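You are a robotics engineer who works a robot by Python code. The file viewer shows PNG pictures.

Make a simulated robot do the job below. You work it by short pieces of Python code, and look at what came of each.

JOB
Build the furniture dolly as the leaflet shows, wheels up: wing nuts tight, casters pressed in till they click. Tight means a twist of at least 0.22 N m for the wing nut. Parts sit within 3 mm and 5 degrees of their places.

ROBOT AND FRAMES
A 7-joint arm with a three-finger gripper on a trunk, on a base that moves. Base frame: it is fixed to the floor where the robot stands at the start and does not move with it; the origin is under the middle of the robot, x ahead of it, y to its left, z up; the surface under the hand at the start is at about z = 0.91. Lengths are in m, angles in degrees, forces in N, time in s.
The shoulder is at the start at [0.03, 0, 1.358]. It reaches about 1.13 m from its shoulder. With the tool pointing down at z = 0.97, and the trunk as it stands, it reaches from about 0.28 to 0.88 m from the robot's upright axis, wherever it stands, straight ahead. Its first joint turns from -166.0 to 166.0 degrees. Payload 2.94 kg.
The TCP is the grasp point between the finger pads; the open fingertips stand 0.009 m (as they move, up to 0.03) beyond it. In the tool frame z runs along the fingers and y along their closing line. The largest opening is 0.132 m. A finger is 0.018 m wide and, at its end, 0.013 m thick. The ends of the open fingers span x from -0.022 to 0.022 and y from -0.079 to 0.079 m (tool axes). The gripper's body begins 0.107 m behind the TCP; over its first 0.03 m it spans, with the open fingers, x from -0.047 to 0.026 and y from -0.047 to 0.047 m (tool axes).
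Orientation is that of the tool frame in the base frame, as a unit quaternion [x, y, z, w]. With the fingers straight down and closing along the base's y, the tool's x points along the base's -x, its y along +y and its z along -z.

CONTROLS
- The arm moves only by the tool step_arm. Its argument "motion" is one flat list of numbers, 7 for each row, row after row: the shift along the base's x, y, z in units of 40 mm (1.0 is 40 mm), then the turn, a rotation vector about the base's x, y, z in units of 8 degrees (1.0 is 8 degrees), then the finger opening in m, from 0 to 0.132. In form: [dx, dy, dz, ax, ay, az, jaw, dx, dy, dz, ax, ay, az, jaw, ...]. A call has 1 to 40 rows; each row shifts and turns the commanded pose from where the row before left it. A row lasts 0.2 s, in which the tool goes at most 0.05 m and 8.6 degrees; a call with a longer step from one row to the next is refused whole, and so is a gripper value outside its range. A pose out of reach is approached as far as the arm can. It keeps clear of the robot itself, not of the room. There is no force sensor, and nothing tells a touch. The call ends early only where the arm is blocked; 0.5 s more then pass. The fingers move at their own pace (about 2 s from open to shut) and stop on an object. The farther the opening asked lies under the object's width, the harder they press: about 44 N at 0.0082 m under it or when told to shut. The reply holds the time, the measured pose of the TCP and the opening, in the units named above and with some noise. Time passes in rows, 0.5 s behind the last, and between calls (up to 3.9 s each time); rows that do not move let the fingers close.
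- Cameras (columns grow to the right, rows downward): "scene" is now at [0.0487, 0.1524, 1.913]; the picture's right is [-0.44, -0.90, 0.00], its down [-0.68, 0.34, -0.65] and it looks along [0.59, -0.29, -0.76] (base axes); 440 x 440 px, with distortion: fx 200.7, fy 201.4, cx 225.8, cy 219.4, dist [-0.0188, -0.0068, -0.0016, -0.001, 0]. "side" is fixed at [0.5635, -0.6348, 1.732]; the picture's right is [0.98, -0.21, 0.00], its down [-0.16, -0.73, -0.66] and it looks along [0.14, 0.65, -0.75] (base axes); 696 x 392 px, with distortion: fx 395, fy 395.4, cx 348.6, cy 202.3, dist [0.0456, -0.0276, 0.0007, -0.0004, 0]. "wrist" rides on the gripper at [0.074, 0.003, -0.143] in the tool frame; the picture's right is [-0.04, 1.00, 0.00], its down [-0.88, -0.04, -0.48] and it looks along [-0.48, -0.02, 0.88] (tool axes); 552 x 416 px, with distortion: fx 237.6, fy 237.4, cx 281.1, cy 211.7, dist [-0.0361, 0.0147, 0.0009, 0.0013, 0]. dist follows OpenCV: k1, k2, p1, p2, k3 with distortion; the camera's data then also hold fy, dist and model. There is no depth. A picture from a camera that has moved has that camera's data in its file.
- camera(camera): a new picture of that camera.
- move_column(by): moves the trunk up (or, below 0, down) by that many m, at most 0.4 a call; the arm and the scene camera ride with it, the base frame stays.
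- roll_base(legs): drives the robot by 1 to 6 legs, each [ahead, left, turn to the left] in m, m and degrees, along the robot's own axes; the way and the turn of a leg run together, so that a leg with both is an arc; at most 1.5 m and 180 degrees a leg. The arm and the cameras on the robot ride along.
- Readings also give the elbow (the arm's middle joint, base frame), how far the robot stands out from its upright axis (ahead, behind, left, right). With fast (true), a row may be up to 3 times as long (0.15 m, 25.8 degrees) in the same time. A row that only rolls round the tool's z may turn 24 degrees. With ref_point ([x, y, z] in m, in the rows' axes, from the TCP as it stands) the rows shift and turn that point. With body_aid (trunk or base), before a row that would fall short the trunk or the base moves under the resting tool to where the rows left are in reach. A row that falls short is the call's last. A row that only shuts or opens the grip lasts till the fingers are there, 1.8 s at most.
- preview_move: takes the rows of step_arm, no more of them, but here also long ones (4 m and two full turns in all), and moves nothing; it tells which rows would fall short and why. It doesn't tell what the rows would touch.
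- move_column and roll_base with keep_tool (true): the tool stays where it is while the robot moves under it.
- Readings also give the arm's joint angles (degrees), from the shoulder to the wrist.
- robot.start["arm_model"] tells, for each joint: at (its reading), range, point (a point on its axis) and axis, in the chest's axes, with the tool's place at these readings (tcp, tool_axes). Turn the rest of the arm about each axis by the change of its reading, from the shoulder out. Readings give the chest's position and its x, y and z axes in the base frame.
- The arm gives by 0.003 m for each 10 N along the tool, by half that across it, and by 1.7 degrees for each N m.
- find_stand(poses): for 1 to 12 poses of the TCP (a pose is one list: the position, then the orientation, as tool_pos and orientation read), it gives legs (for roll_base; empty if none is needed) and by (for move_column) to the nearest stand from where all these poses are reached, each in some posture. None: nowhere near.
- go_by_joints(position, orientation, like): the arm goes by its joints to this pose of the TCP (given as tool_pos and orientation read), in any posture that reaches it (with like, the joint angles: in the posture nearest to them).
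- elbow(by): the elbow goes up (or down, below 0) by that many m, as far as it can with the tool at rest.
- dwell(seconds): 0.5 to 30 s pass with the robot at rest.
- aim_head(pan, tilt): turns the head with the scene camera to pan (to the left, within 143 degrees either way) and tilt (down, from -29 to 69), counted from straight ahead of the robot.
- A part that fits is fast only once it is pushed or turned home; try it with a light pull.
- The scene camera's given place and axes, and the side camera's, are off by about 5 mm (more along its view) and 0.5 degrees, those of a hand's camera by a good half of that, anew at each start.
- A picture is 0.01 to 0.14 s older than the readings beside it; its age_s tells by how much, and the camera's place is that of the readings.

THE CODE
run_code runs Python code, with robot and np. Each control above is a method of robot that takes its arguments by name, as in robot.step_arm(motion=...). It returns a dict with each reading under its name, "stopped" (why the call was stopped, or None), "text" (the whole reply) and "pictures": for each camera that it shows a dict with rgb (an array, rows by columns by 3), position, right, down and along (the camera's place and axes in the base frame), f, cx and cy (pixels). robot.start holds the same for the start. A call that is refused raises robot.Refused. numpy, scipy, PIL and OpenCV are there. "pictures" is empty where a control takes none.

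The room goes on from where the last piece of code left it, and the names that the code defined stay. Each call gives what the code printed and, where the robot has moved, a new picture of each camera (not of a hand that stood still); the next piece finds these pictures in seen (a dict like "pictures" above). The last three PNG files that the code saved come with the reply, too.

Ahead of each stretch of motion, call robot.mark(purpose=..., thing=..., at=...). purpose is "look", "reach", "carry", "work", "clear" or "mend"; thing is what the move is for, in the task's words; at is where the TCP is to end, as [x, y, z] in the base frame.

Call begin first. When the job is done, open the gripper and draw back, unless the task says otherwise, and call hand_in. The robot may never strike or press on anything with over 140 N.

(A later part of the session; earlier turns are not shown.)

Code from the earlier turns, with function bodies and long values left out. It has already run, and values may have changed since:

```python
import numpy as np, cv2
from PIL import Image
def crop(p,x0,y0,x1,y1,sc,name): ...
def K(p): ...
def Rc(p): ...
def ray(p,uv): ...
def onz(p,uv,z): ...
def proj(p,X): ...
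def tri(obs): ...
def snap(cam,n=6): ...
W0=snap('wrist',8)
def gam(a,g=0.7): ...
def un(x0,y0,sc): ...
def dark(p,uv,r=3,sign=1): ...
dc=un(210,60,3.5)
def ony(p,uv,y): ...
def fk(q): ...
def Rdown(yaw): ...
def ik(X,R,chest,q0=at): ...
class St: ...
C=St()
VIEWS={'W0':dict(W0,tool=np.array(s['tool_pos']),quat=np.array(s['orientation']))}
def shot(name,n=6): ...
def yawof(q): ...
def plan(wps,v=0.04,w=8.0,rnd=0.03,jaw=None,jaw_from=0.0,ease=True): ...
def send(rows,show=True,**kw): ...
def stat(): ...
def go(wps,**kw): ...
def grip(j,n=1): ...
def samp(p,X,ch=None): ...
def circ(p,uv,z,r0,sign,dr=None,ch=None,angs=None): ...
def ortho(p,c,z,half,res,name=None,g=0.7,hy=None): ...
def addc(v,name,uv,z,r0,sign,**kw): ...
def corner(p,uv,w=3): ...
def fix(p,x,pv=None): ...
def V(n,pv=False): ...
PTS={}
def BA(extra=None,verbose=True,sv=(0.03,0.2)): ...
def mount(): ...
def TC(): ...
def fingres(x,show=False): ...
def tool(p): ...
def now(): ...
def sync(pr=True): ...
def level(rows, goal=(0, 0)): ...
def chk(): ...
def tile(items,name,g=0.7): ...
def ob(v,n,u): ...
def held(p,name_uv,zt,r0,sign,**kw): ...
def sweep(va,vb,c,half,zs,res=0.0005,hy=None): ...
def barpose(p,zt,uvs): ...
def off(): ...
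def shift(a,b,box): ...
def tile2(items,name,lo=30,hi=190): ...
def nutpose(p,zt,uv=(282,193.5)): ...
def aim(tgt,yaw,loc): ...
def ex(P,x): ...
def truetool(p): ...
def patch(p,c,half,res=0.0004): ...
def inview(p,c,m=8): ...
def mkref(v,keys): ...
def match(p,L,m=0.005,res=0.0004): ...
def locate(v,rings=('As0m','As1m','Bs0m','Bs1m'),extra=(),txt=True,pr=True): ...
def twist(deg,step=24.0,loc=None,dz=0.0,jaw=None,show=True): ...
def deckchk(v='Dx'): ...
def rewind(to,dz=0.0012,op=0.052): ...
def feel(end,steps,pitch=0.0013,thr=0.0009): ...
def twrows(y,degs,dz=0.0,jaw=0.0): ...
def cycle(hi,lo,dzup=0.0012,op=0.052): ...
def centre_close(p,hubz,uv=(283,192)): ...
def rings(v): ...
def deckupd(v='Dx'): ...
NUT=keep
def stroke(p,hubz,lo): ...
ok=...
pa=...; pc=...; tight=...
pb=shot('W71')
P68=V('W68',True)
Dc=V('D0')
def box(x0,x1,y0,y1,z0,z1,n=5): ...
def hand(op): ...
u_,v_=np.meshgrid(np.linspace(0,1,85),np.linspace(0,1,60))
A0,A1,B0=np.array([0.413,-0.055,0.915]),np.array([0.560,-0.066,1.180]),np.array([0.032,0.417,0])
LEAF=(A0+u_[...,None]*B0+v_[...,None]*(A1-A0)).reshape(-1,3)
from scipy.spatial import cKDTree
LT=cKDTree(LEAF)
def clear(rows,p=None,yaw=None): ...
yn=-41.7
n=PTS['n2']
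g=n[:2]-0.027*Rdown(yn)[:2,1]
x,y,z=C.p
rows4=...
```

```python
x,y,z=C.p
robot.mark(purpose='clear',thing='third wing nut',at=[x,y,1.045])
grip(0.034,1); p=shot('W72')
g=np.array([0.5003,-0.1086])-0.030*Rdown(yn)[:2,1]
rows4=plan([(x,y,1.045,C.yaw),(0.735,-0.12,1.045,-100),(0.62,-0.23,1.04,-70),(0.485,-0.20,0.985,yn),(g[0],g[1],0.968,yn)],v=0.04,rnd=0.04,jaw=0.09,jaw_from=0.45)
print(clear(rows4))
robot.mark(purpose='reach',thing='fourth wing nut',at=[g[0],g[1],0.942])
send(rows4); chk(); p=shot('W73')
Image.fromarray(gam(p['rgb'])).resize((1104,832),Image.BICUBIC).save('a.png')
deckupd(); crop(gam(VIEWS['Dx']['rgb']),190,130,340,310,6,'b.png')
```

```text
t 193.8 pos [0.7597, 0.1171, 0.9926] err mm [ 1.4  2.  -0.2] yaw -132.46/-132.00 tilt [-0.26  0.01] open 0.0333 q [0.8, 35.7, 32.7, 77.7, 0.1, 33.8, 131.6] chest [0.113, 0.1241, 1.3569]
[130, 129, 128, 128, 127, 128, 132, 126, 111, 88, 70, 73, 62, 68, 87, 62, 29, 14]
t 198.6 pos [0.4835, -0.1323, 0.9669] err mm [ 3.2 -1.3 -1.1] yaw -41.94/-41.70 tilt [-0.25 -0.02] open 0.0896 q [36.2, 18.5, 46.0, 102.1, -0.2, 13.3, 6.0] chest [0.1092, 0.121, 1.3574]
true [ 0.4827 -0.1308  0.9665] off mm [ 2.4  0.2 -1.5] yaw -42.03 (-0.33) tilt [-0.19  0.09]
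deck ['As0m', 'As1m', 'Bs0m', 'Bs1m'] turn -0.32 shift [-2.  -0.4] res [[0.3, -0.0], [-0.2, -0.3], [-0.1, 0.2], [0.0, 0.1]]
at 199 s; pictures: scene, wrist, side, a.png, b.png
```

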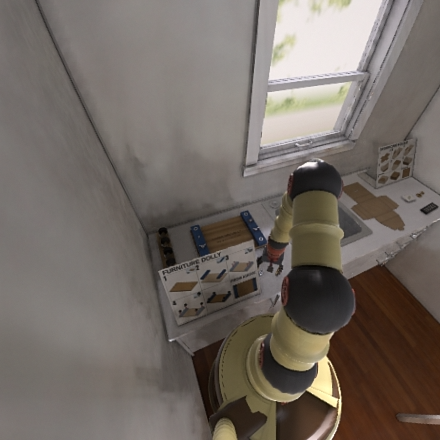

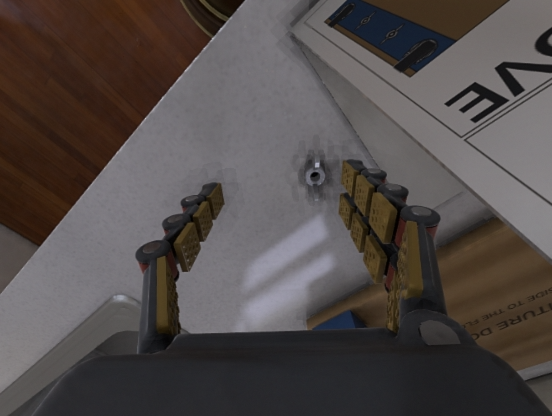

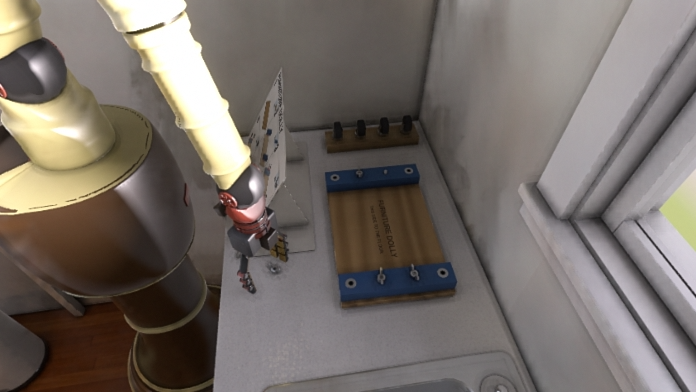

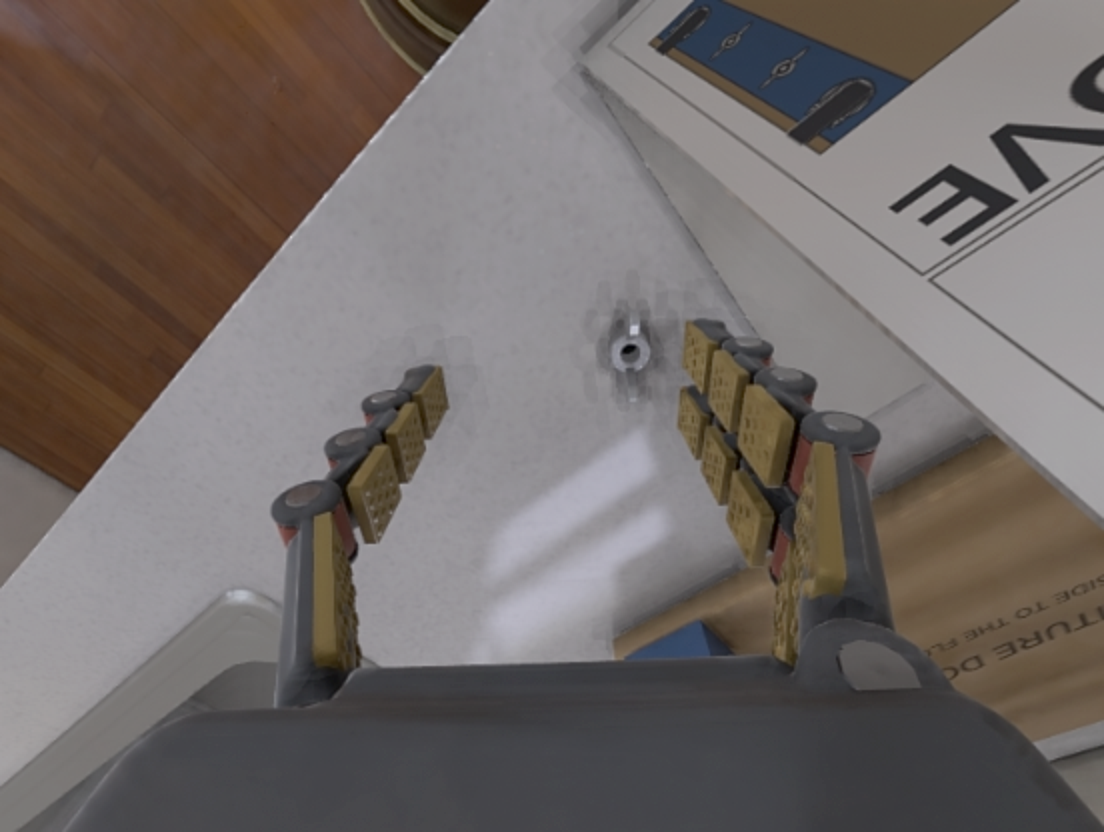

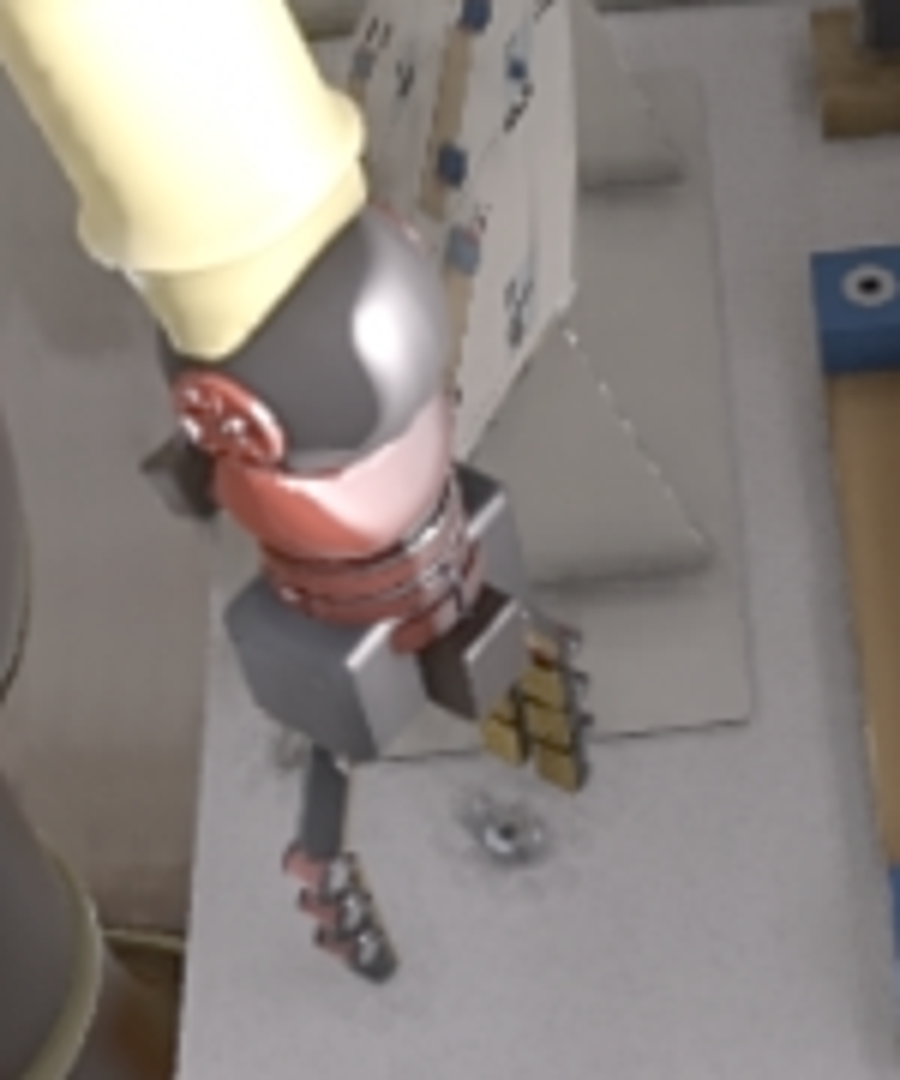

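```python
p=VIEWS['W73']; c=nutpose(p,now()[0][2]-0.9215,uv=(315,176))
d=Rdown(C.yaw)@np.array([c[0]-NUT[0],0,0]); print(d)
x,y,z=C.p
go([(x+d[0],y+d[1],0.9435,C.yaw)],v=0.013); chk(); pa=shot('W74')
c=nutpose(pa,now()[0][2]-0.9215,uv=tuple(proj(V('W74'),onz(V('W73'),(315,176),0.9215))[0]))
Image.fromarray(gam(pa['rgb'])).resize((1104,832),Image.BICUBIC).save('a.png')
# leaflet drawing, straightened
Pv=V('W73'); e1=(A1-A0)/np.linalg.norm(A1-A0); e2=B0/np.linalg.norm(B0)
a=np.arange(0.135,-0.01,-0.00015);b=np.arange(0.1,-0.005,-0.00015)
X=A0+a[:,None,None]*e1+b[None,:,None]*e2
uv=proj(Pv,X.reshape(-1,3)).reshape(len(a),len(b),2).astype(np.float32)
Image.fromarray(gam(cv2.remap(p['rgb'],uv[...,0],uv[...,1],cv2.INTER_CUBIC),0.6)).save('b.png')
```

```text
nut hole [ 2.87 28.13 45.03] 4.21 0.04
[-0.00242245  0.00215833  0.        ]
t 199.5 pos [0.4798, -0.1291, 0.9435] err mm [ 1.9 -0.3 -0. ] yaw -41.94/-41.70 tilt [-0.25 -0.02] open 0.0896 q [36.4, 21.1, 47.3, 100.6, -0.2, 11.0, 5.9] chest [0.1096, 0.1207, 1.3574]
true [ 0.4798 -0.1297  0.942 ] off mm [ 1.9 -0.9 -1.5] yaw -42.03 (-0.33) tilt [-0.15  0.1 ]
nut hole [ 0.93 28.81 20.45] 4.27 0.09
at 199 s; pictures: scene, wrist, side, a.png, b.png
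```

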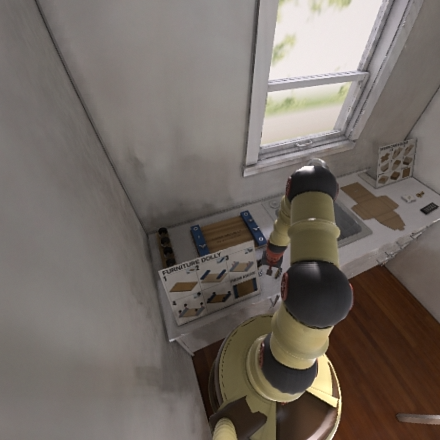

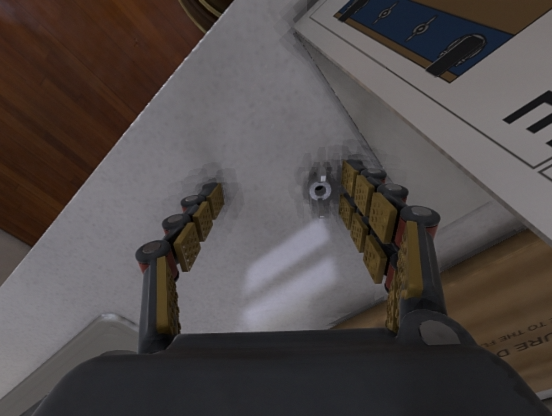

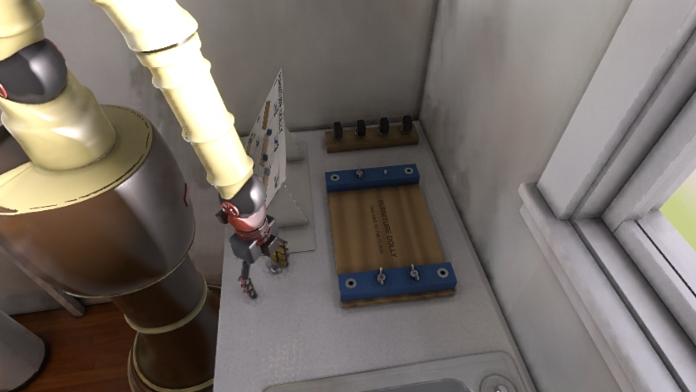

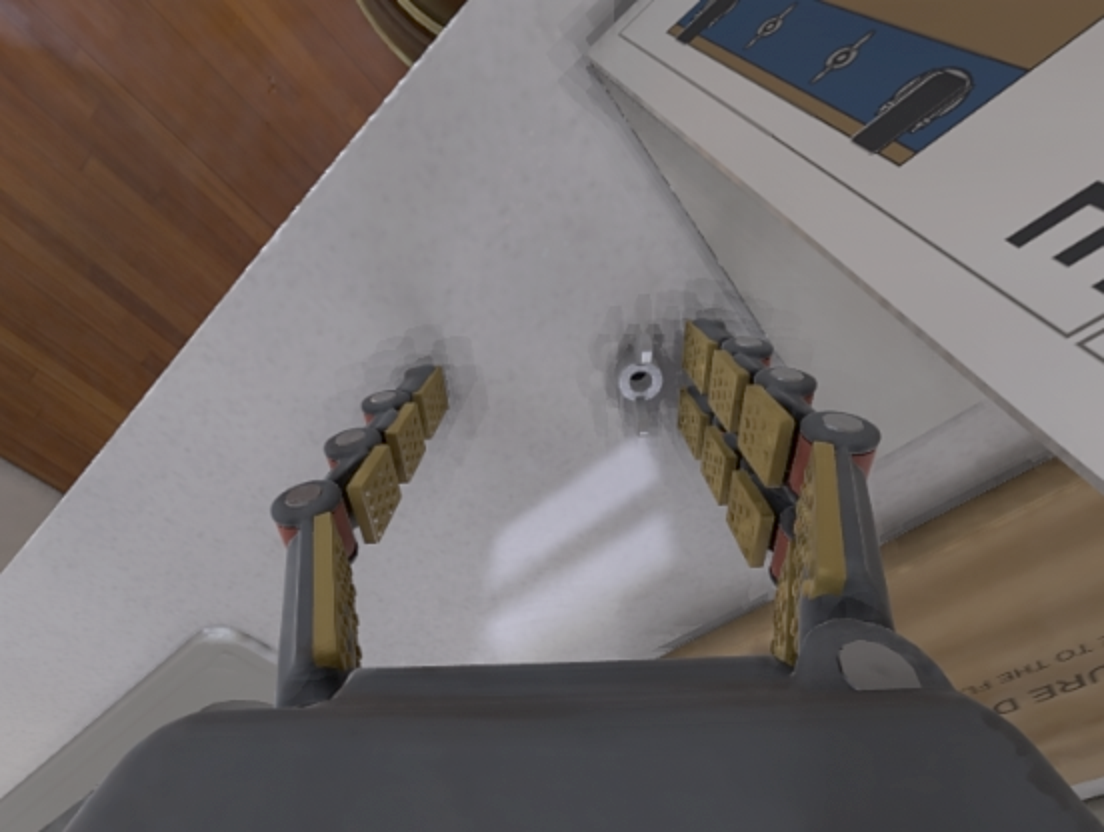

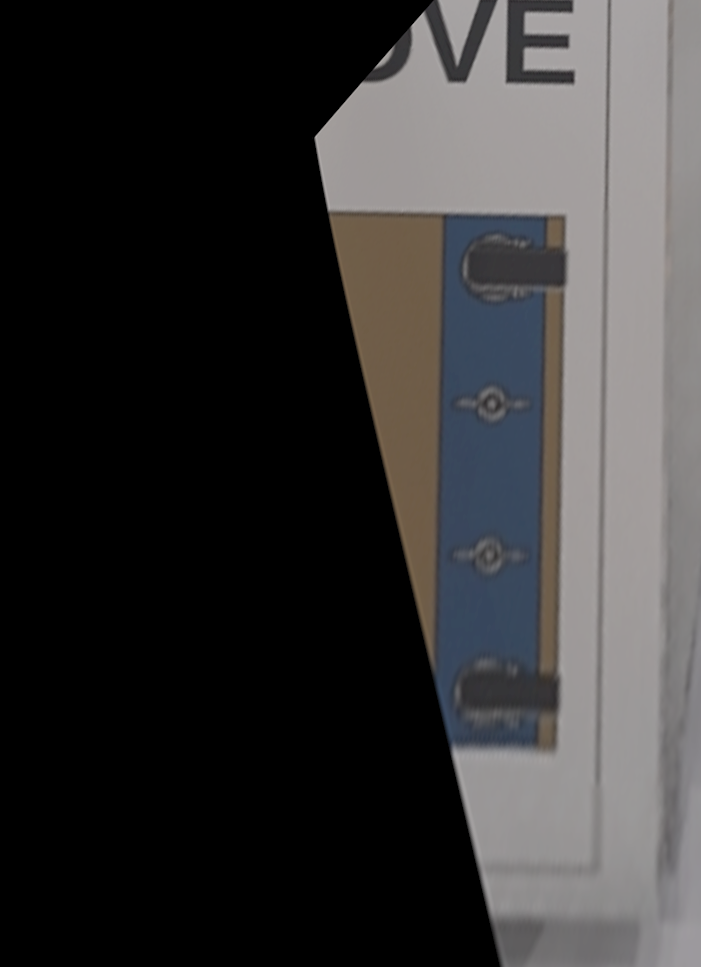

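```python
d=Rdown(C.yaw)@np.array([0.0008,0,0])
send([[d[0]/.04,d[1]/.04,0.0003/.04,0,0,0,0.0],[0,0,0,0,0,0,0.0]]); chk(); pa=shot('W75'); zt=now()[0][2]-0.9215; print(zt)
N4=nutpose(pa,zt,uv=(282,192))
tile2([(pa,282,190,35,8),(VIEWS['W46'],282,190,35,8)],'a.png',10,170)
Pv=V('W0',True)
a=np.arange(0.135,-0.01,-0.0002);b=np.arange(0.27,-0.005,-0.0002)
X=A0+a[:,None,None]*e1+b[None,:,None]*e2
uv=proj(Pv,X.reshape(-1,3)).reshape(len(a),len(b),2).astype(np.float32)
Image.fromarray(gam(cv2.remap(W0['rgb'],uv[...,0],uv[...,1],cv2.INTER_CUBIC),0.5)).save('b.png')
```

```text
t 201.6 pos [0.4792, -0.1287, 0.9422] err mm [ 1.9 -0.4 -1.6] yaw -41.94/-41.70 tilt [-0.21  0.08] open 0.0152 q [36.3, 21.0, 47.3, 100.7, 0.2, 10.9, 5.6] chest [0.1093, 0.1209, 1.3574]
true [ 0.479  -0.1293  0.9436] off mm [ 1.7 -1.  -0.2] yaw -41.99 (-0.29) tilt [-0.09  0.1 ]
0.02210908292341185
nut hole [ 0.07  0.81 22.11] 4.41 0.2
tile origin 247 155 scale 8
tile origin 247 155 scale 8
at 202 s; pictures: scene, wrist, side, a.png, b.png
```

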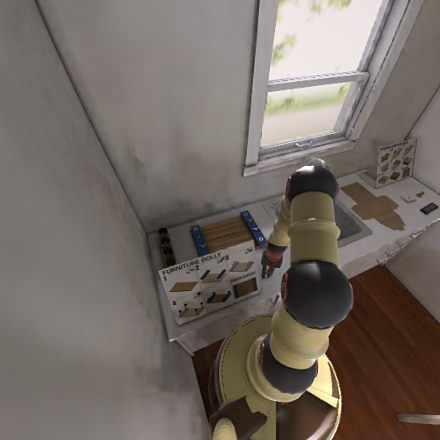

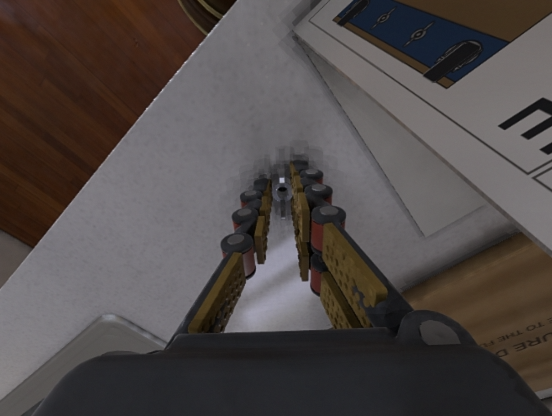

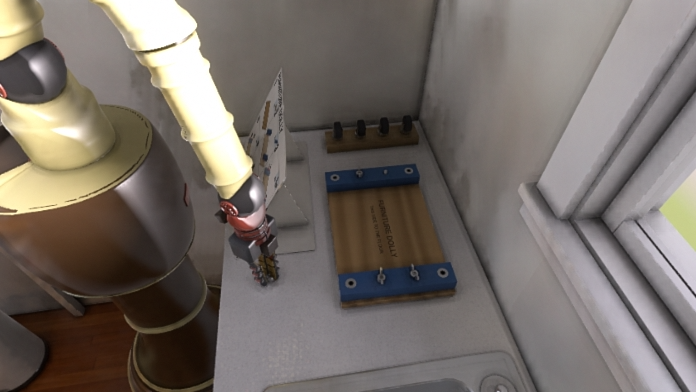

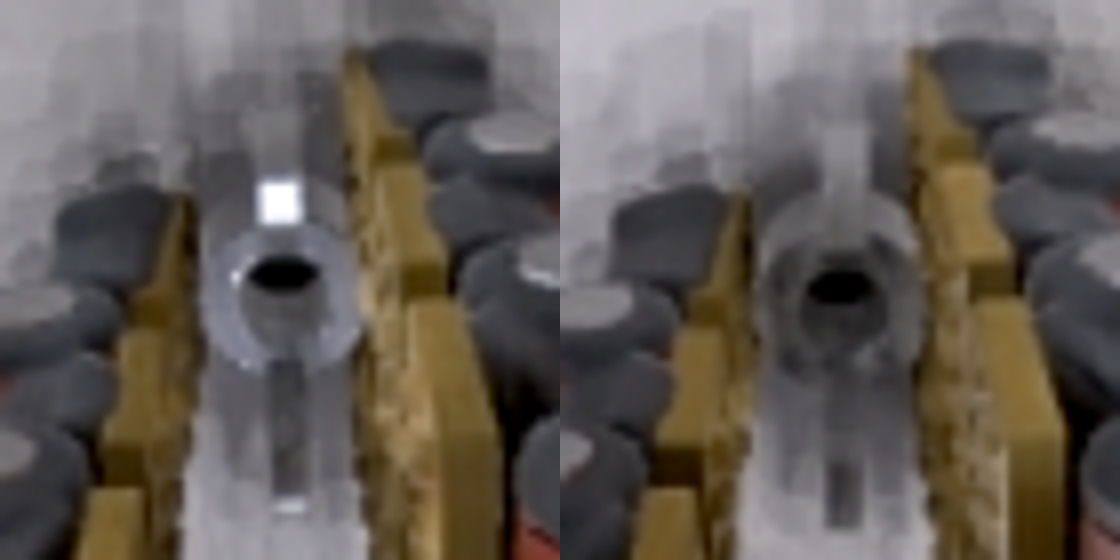

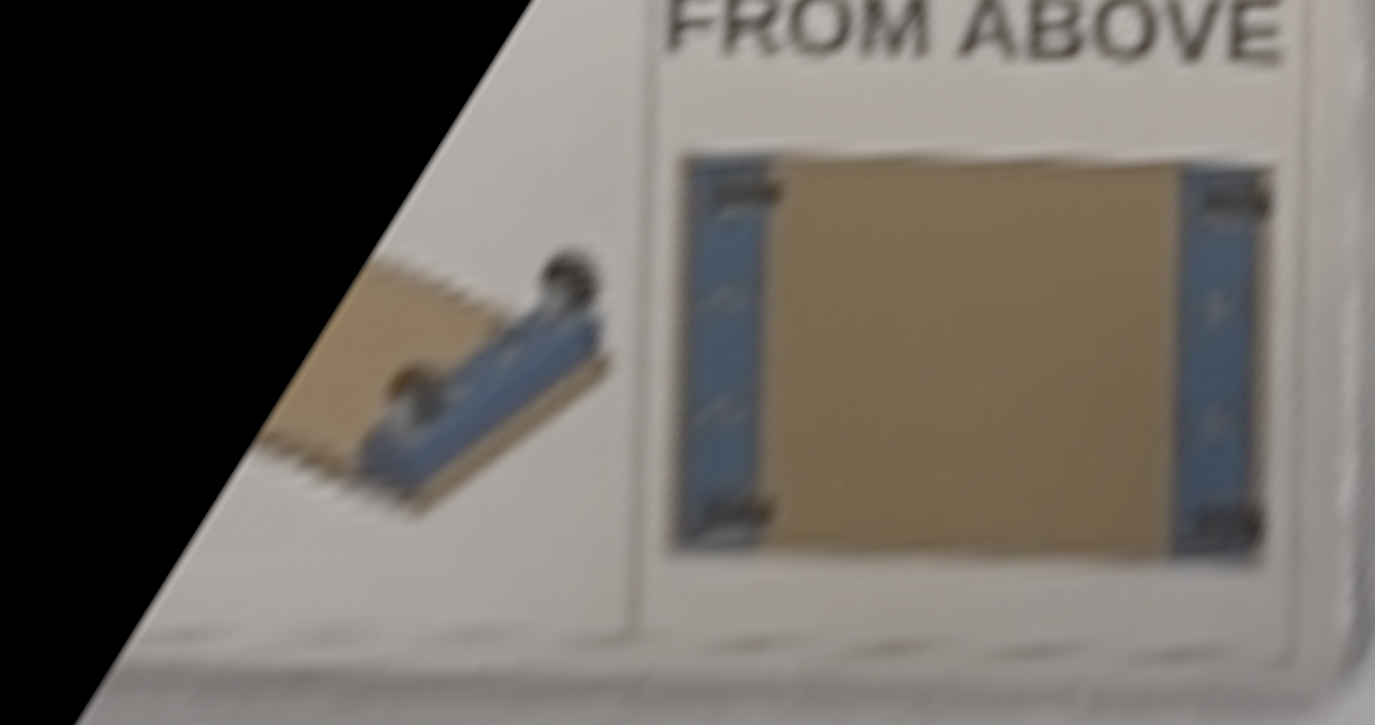

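```python
YS=135
tx,ty=aim(PTS['tB1'],YS,NUT)
x,y,z=C.p
rows=plan([(x,y-0.003,0.962,C.yaw),(x+0.02,y-0.06,1.01,-30),(0.60,-0.205,1.04,5),(0.72,-0.15,1.04,45),(tx-0.003,ty-0.012,1.035,YS-2),(tx,ty,1.0105,YS)],v=0.04,w=8.4,rnd=0.04)
print(clear(rows))
robot.mark(purpose='carry',thing='fourth wing nut to the far stud of the second bar',at=[tx,ty,0.998])
send(rows)
chk(); p=shot('W76'); t,R=locate('W76'); X=t+R@(N4+[0,0,0.0105]); print(((PTS['tB1']-X)*1000).round(1))
tile2([(pa,282,190,35,8),(p,282,190,35,8)],'a.png',10,150)
```

```text
[22, 49, 72, 77, 81, 87, 92, 93, 95, 102, 114, 125, 129, 133, 140, 150, 162, 167, 173, 180, 188, 197, 201, 202]
t 207.6 pos [0.8376, 0.1089, 1.0091] err mm [ 3.4 -0.2 -1.4] yaw 134.72/135.00 tilt [-0.02  0.26] open 0.0152 q [1.3, 44.1, 26.8, 65.5, 0.6, 43.3, -136.4] chest [0.1127, 0.1232, 1.3568]
true [0.836  0.1092 1.0086] off mm [ 1.8  0.1 -1.9] yaw 134.70 (-0.30) tilt [-0.07  0.31]
W76 fix [-0.03  0.   -0.09  1.07 -0.08  1.13] {'Bs1m': [-0.1, -0.2], 'txt1': [2.1, -0.5], 'txt2': [-0.7, 1.4], 'txt3': [-0.5, 1.3]} tool [0.8372 0.1091 1.0097] off [ 3.  -0.  -0.8] tilt [-0.07  0.28]
[-3.3  0.1 -8.8]
tile origin 247 155 scale 8
tile origin 247 155 scale 8
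at 208 s; pictures: scene, wrist, side, a.png
```

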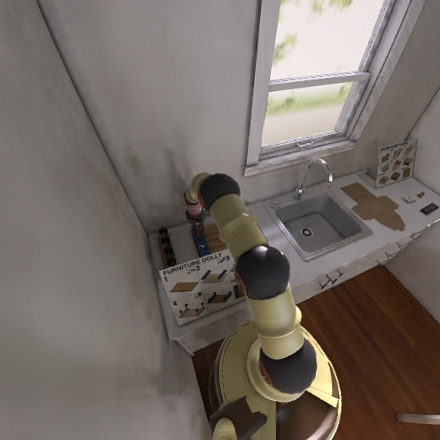

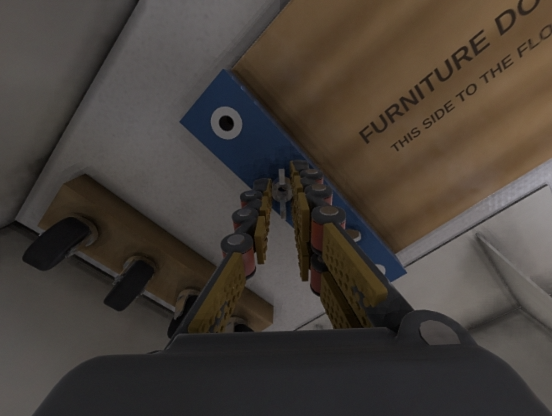

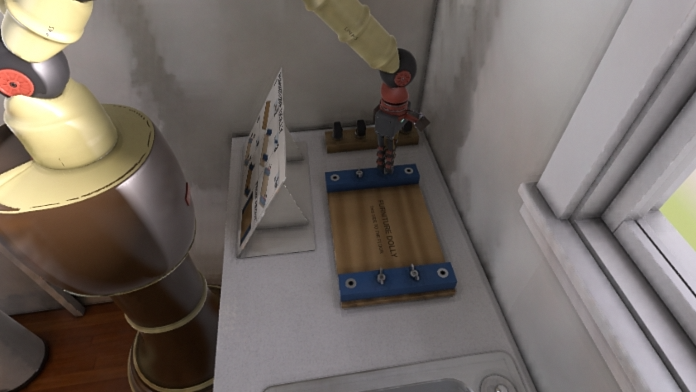

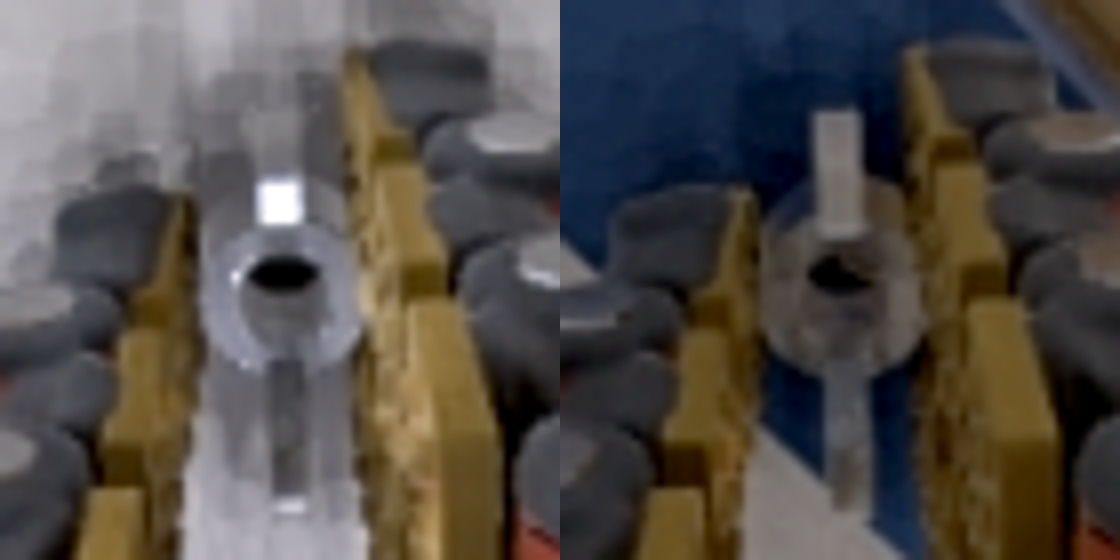

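```python
x,y,z=C.p
go([(x-0.0028,y+0.0001,z-0.0055,C.yaw)],v=0.004); chk(); p=shot('W77')
t,R=locate('W77'); X=t+R@(N4+[0,0,0.0105]); print(((PTS['tB1']-X)*1000).round(1))
tile2([(VIEWS['W48'],282,192,15,20),(p,282,192,15,20)],'b.png',5,130)
```

```text
t 208.3 pos [0.8324, 0.1106, 1.0041] err mm [ 1.   1.4 -0.9] yaw 134.82/135.00 tilt [-0.12  0.3 ] open 0.0152 q [1.3, 43.8, 27.3, 66.1, 0.5, 42.5, -136.4] chest [0.1128, 0.1233, 1.3568]
true [0.832  0.1093 1.0036] off mm [ 0.6  0.1 -1.4] yaw 134.61 (-0.39) tilt [-0.11  0.28]
W77 fix [-0.04 -0.   -0.05  1.16 -0.09  1.47] {'Bs1m': [-0.1, -0.1], 'txt1': [2.1, -0.9], 'txt2': [-0.7, 1.2], 'txt3': [-0.5, 1.2]} tool [0.8332 0.1092 1.0051] off [ 1.8 -0.1  0.1] tilt [-0.11  0.24]
[ 0.6  0.1 -4.1]
tile origin 267 177 scale 20
tile origin 267 177 scale 20
at 208 s; pictures: scene, wrist, side, b.png
```

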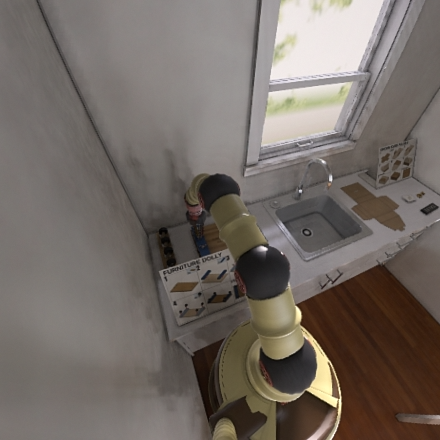

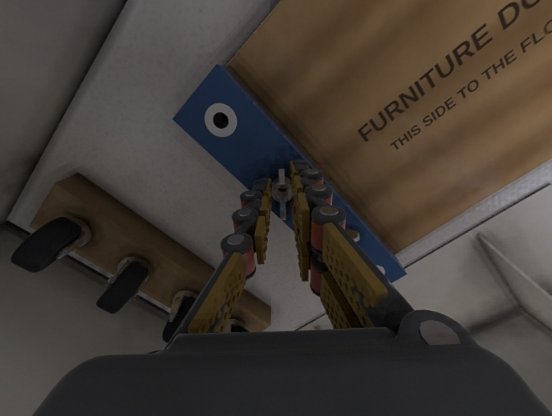

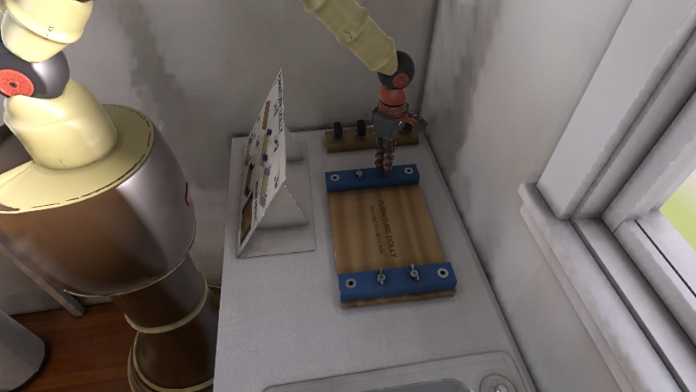

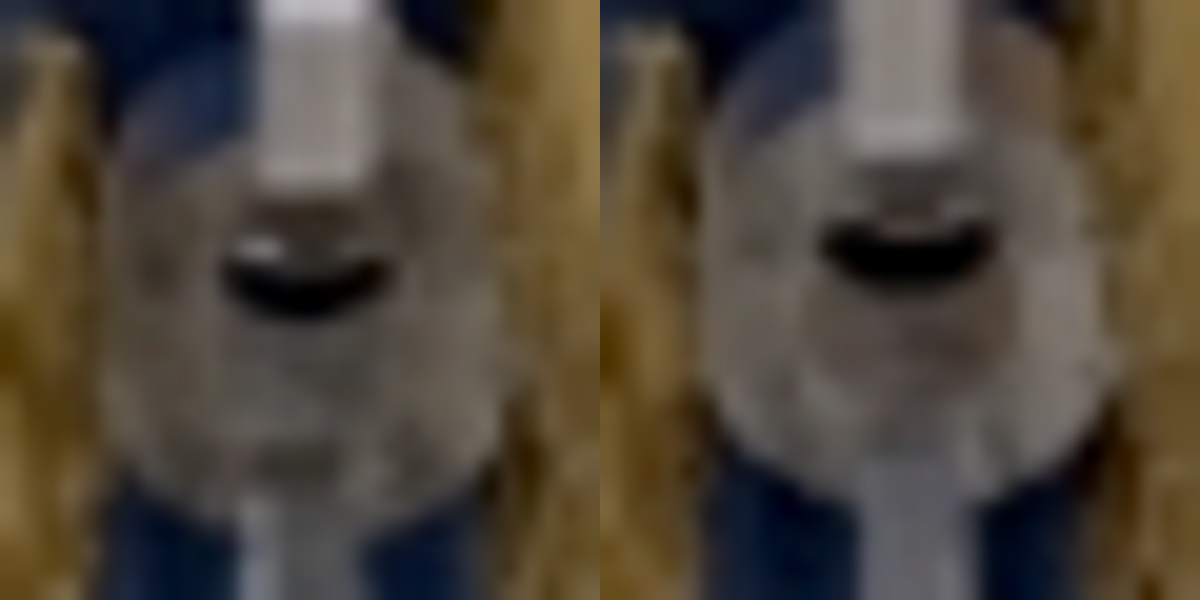

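```python
x,y,z=C.p
go([(x+0.0004,y,z-0.0078,C.yaw)],v=0.004); chk(); p=shot('W78')
t,R=locate('W78'); X=t+R@(N4+[0,0,0.0105]); print(((PTS['tB1']-X)*1000).round(1))
tile2([(VIEWS['W49'],282,192,15,20),(p,282,192,15,20)],'b.png',5,130)
```

```text
t 208.9 pos [0.8346, 0.1093, 0.9995] err mm [2.8 0.1 2.3] yaw 134.82/135.00 tilt [-0.17  0.19] open 0.0152 q [1.3, 44.5, 27.3, 65.7, 0.4, 42.3, -136.3] chest [0.1127, 0.1228, 1.3568]
true [0.8327 0.1087 0.9981] off mm [ 0.9 -0.6  0.9] yaw 134.73 (-0.27) tilt [-0.14  0.15]
W78 fix [-0.02  0.01 -0.14  0.84  0.09  0.7 ] {'Bs1m': [-0.0, -0.2], 'txt1': [2.0, -0.3], 'txt2': [-0.8, 1.6], 'txt3': [-0.6, 1.5]} tool [0.8336 0.1088 0.9988] off [ 1.8 -0.4  1.6] tilt [-0.14  0.13]
[0.3 0.5 2.1]
tile origin 267 177 scale 20
tile origin 267 177 scale 20
at 209 s; pictures: scene, wrist, side, b.png
```

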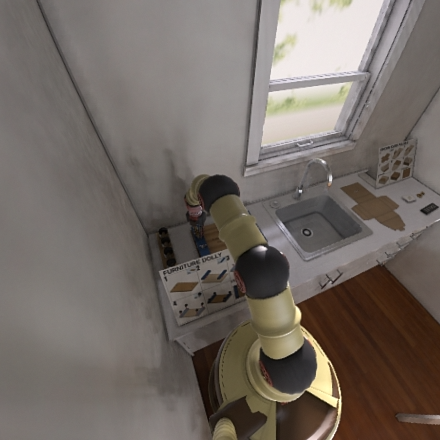

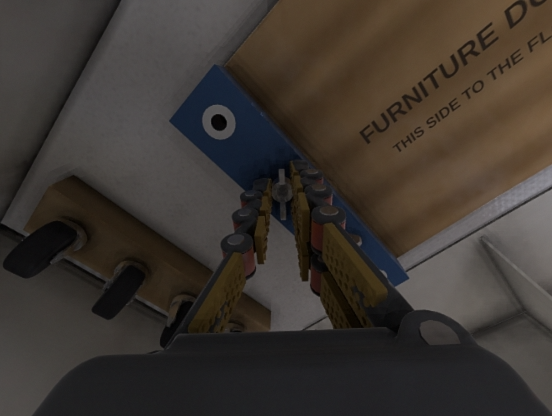

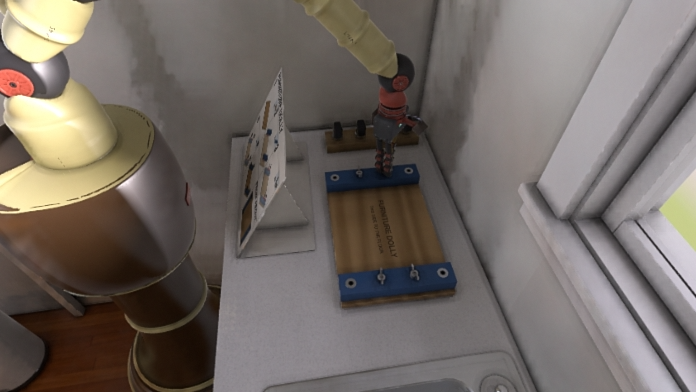

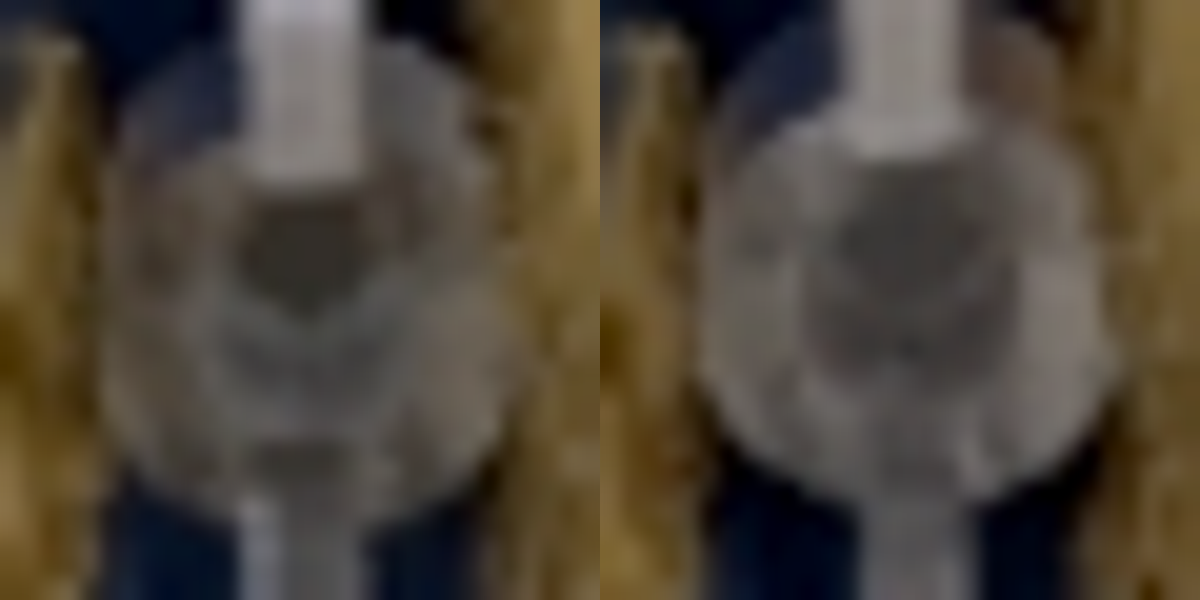

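```python
robot.mark(purpose='work',thing='fourth wing nut (screw it down)',at=[0.833,0.109,0.992])
rows=twrows(C.yaw,[-10,-15,-18,-20],dz=-0.0012)+twrows(C.yaw-63,[-(135+171-63)/11]*11,dz=-0.0008)
send(rows); chk(); pa=shot('W79')
tile2([(VIEWS['W78'],282,192,15,20),(pa,282,192,15,20)],'a.png',5,130)
rewind(169,dz=0.0); chk(); pc=shot('W80',10)
tile2([(VIEWS['W66'],282,195,15,20),(pc,282,195,15,20)],'b.png',10,130); deckchk()
```

```text
t 212.4 pos [0.8329, 0.1096, 0.9975] err mm [ 1.8 -0.2  2.3] yaw -171.05/-171.00 tilt [-0.23 -0.02] open 0.0152 q [1.2, 44.7, 27.6, 65.1, 0.0, 42.5, 170.0] chest [0.1115, 0.1233, 1.3576]
true [0.8331 0.1085 0.997 ] off mm [ 2.  -1.3  1.8] yaw -171.10 (-0.10) tilt [-0.1  -0.06]
tile origin 267 177 scale 20
tile origin 267 177 scale 20
t 217.4 pos [0.8318, 0.1113, 0.993] err mm [ 0.4  1.6 -2.2] yaw 168.98/169.00 tilt [-0.35 -0.08] open 0.0521 q [1.1, 44.6, 27.9, 65.2, 0.0, 42.2, -169.9] chest [0.113, 0.1244, 1.3588]
true [0.8306 0.1109 0.993 ] off mm [-0.8  1.3 -2.2] yaw 168.90 (-0.10) tilt [-0.27 -0.03]
tile origin 267 180 scale 20
tile origin 267 180 scale 20
deck {'As0m': [-0.1, 0.5], 'As1m': [0.7, 0.8], 'Bs0m': [-0.3, 0.4], 'Bs1m': [0.1, 0.6]}
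at 217 s; pictures: scene, wrist, side, a.png, b.png
```

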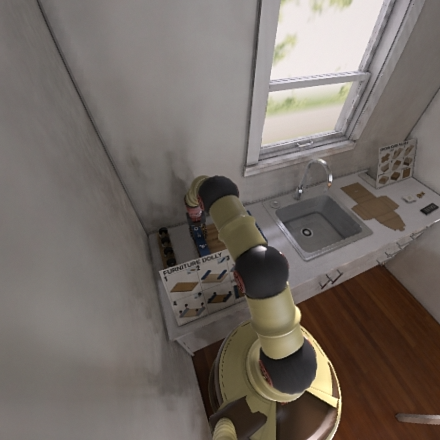

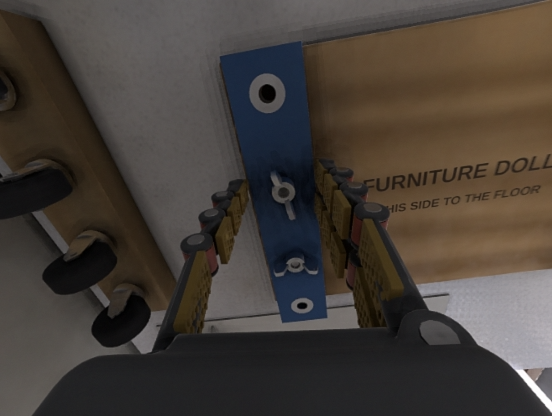

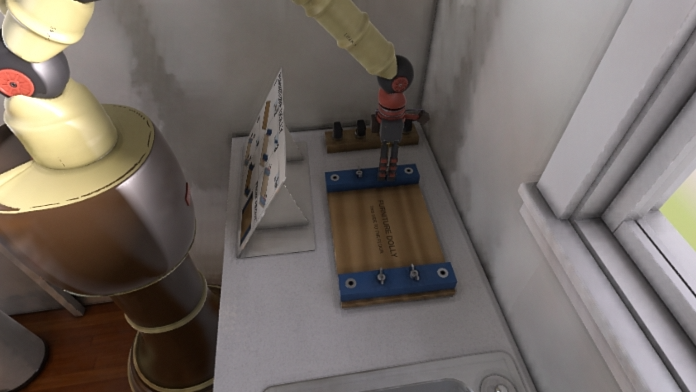

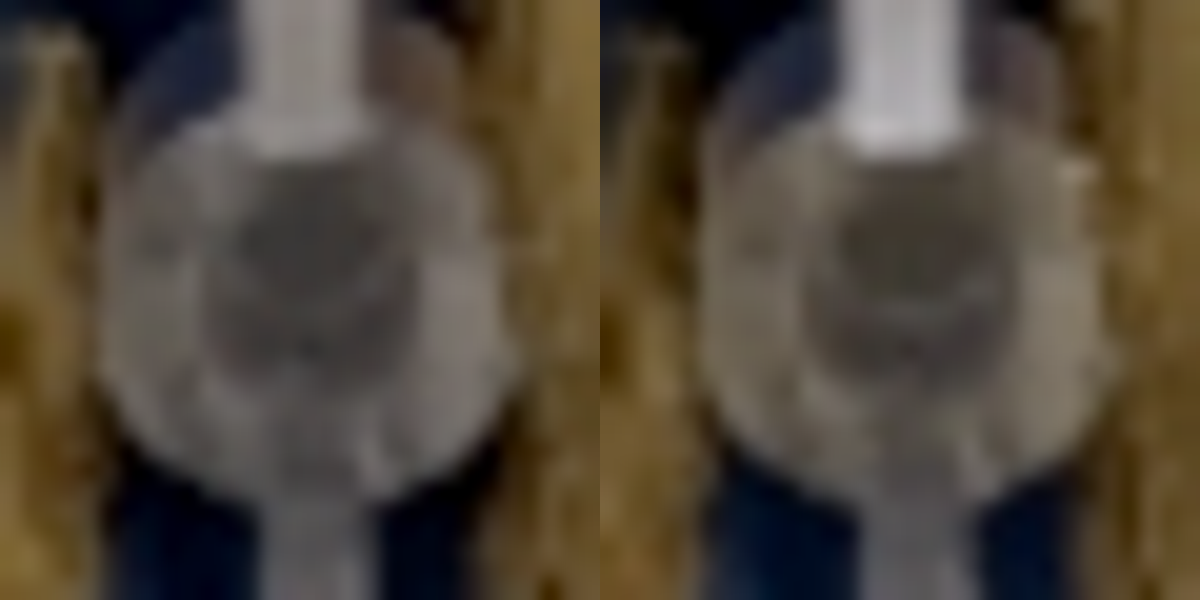

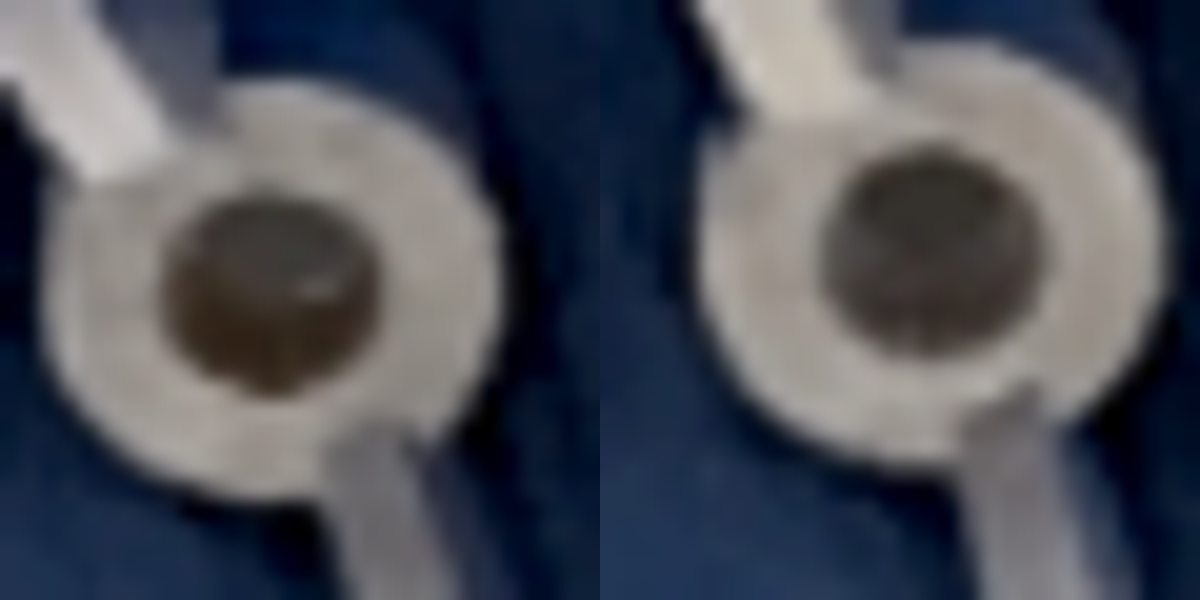

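```python
ok=stroke(VIEWS['W80'],0.9745,-171)
if ok:
    rewind(169,dz=0.0016); pc=shot('W81',10)
    ok=stroke(pc,0.9733,-171)
if ok:
    rewind(169,dz=0.0012); pd=shot('W82',10)
    tile2([(VIEWS['W68'],282,192,15,13),(pc,282,192,15,13),(pd,282,192,15,13)],'b.png',5,130)
deckchk()
```

```text
hole [ 1.1  1.6 19.2] 4.2 0.05 shift [ 1.4 -1.   0. ]
t 218.5 pos [0.8323, 0.1098, 0.9937] err mm [-0.3  1.  -1.5] yaw 168.86/169.00 tilt [-0.34  0.03] open 0.0154 q [1.3, 44.8, 27.8, 65.1, 0.1, 42.4, -170.2] chest [0.113, 0.1242, 1.3588]
t 221.9 pos [0.8317, 0.1098, 0.9927] err mm [-0.6  0.8 -1.3] yaw -171.05/-171.00 tilt [-0.26  0.32] open 0.015 q [1.3, 44.6, 28.2, 65.0, 0.4, 42.2, 169.6] chest [0.1133, 0.1243, 1.3588]
true [0.8306 0.109  0.993 ] off mm [-1.7  0.  -1. ] yaw -171.16 (-0.16) tilt [-0.26  0.27]
t 226.4 pos [0.8331, 0.1086, 0.9945] err mm [ 0.5 -0.2 -1.1] yaw 169.22/169.00 tilt [-0.34  0.03] open 0.0519 q [1.3, 44.6, 28.0, 64.9, 0.1, 42.4, -170.4] chest [0.1129, 0.1242, 1.3588]
hole [-0.4  0.6 21.7] 4.3 0.06 shift [0.  0.4 0. ]
t 228.1 pos [0.8307, 0.1104, 0.9923] err mm [-1.9  1.3 -3.3] yaw 169.22/169.00 tilt [-0.3   0.49] open 0.016 q [1.4, 45.4, 26.5, 66.0, 0.6, 42.2, -170.9] chest [0.1118, 0.1235, 1.3565]
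t 231.5 pos [0.8314, 0.1098, 0.9911] err mm [-0.9  0.5 -3.3] yaw -171.17/-171.00 tilt [-0.47  0.08] open 0.016 q [1.3, 45.1, 27.1, 65.8, 0.2, 42.0, 169.7] chest [0.1117, 0.1234, 1.3565]
true [0.8289 0.1091 0.9918] off mm [-3.4 -0.2 -2.6] yaw -171.22 (-0.22) tilt [-0.43  0.16]
t 236.0 pos [0.8325, 0.1115, 0.9941] err mm [-0.1  2.4 -1.5] yaw 169.22/169.00 tilt [-0.32  0.26] open 0.0515 q [1.3, 44.9, 27.3, 65.6, 0.5, 42.0, -170.7] chest [0.1125, 0.1239, 1.3578]
tile origin 267 177 scale 13
tile origin 267 177 scale 13
tile origin 267 177 scale 13
deck {'As0m': [-0.2, 0.6], 'As1m': [0.6, 1.6], 'Bs0m': [-1.7, 0.6], 'Bs1m': [-1.5, 1.6]}
at 236 s; pictures: scene, wrist, side, b.png
```

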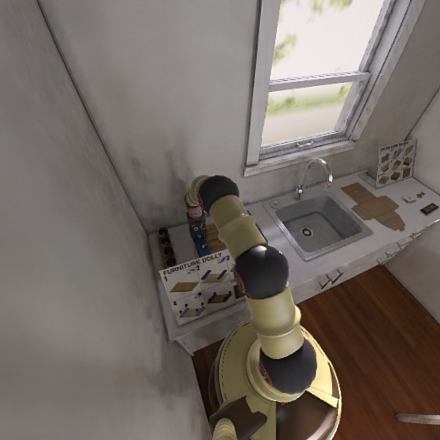

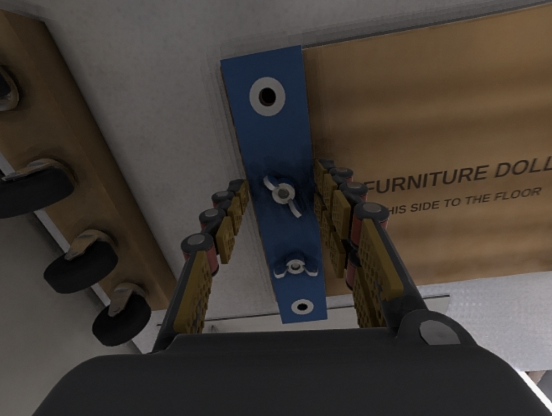

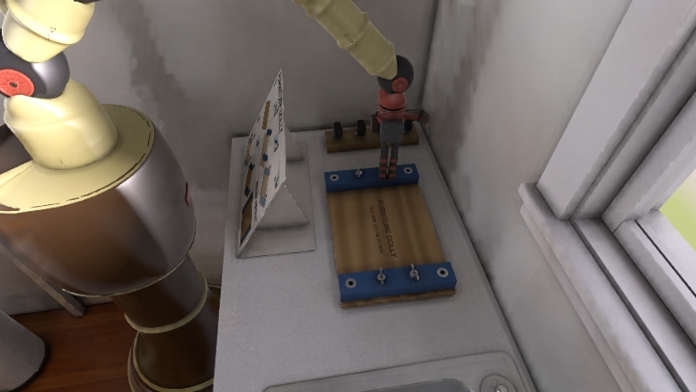

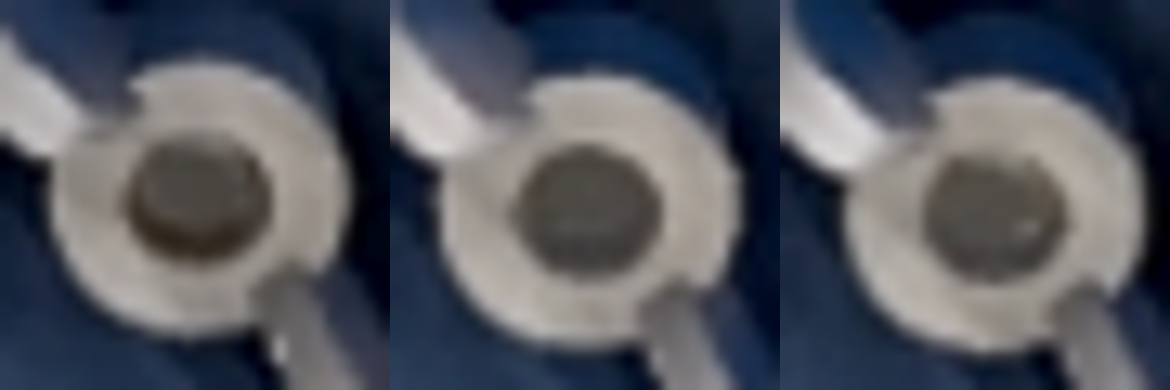

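```python
centre_close(VIEWS['W82'],0.9720)
tight=feel(-171,[264,76],thr=0.0013)
if not tight:
    rewind(12,dz=0.001); pc=shot('W83'); centre_close(pc,0.9706); pa=shot('W84')
    tight=feel(-171,[72,24,24,14],thr=0.0013)
print(tight); pb=shot('W85'); deckchk()
tile2([(pc,282,193,25,8),(pa,282,193,25,8),(pb,282,193,25,8)],'a.png',10,150)
```

```text
hole [-1.4  1.5 23.2] 4.3 0.06 shift [-1.1 -0.4  0. ]
t 237.3 pos [0.8299, 0.1091, 0.9937] err mm [-1.8  0.3 -1.9] yaw 169.10/169.00 tilt [-0.45  0.16] open 0.0172 q [1.3, 44.9, 27.3, 65.6, 0.3, 42.3, -170.5] chest [0.112, 0.1226, 1.3574]
yaw -95 lag -0.12 open 0.0149 z 0.9930 [ 0.7  0.4 -1.7] [ 0.04 -0.29] None
yaw -171 lag -0.07 open 0.0149 z 0.9931 [-0.6  0.3 -1.3] [-0.26  0.05] None
t 244.2 pos [0.8308, 0.1081, 0.9932] err mm [-0.1  1.1 -2.2] yaw 12.17/12.00 tilt [ 0.14 -0.22] open 0.0518 q [1.3, 44.3, 28.0, 65.8, -0.2, 41.5, -13.3] chest [0.1128, 0.1236, 1.3575]
hole [-0.8  1.5 24.5] 4.3 0.06 shift [0.3 0.7 0. ]
t 245.8 pos [0.83, 0.1095, 0.9942] err mm [-1.2  1.9 -1.2] yaw 12.29/12.00 tilt [-0.09 -0.24] open 0.0156 q [1.3, 44.4, 27.9, 65.7, -0.2, 41.7, -13.3] chest [0.1127, 0.1244, 1.3575]
yaw -60 lag 0.08 open 0.0156 z 0.9937 [-0.1  1.4 -1.4] [-0.17 -0.21] None
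yaw -84 lag 0.50 open 0.0156 z 0.9926 [ 0.1  0.1 -2.4] [-0.25 -0.25] None
yaw -108 lag 1.34 open 0.0157 z 0.9935 [ 2.6  0.9 -1.5] [-0.48 -0.06] None
True
deck {'As0m': [-0.2, 0.6], 'As1m': [0.6, 1.6], 'Bs0m': [-1.8, 0.7], 'Bs1m': [-1.5, 1.6]}
tile origin 257 168 scale 8
tile origin 257 168 scale 8
tile origin 257 168 scale 8
at 248 s; pictures: scene, wrist, side, a.png
```

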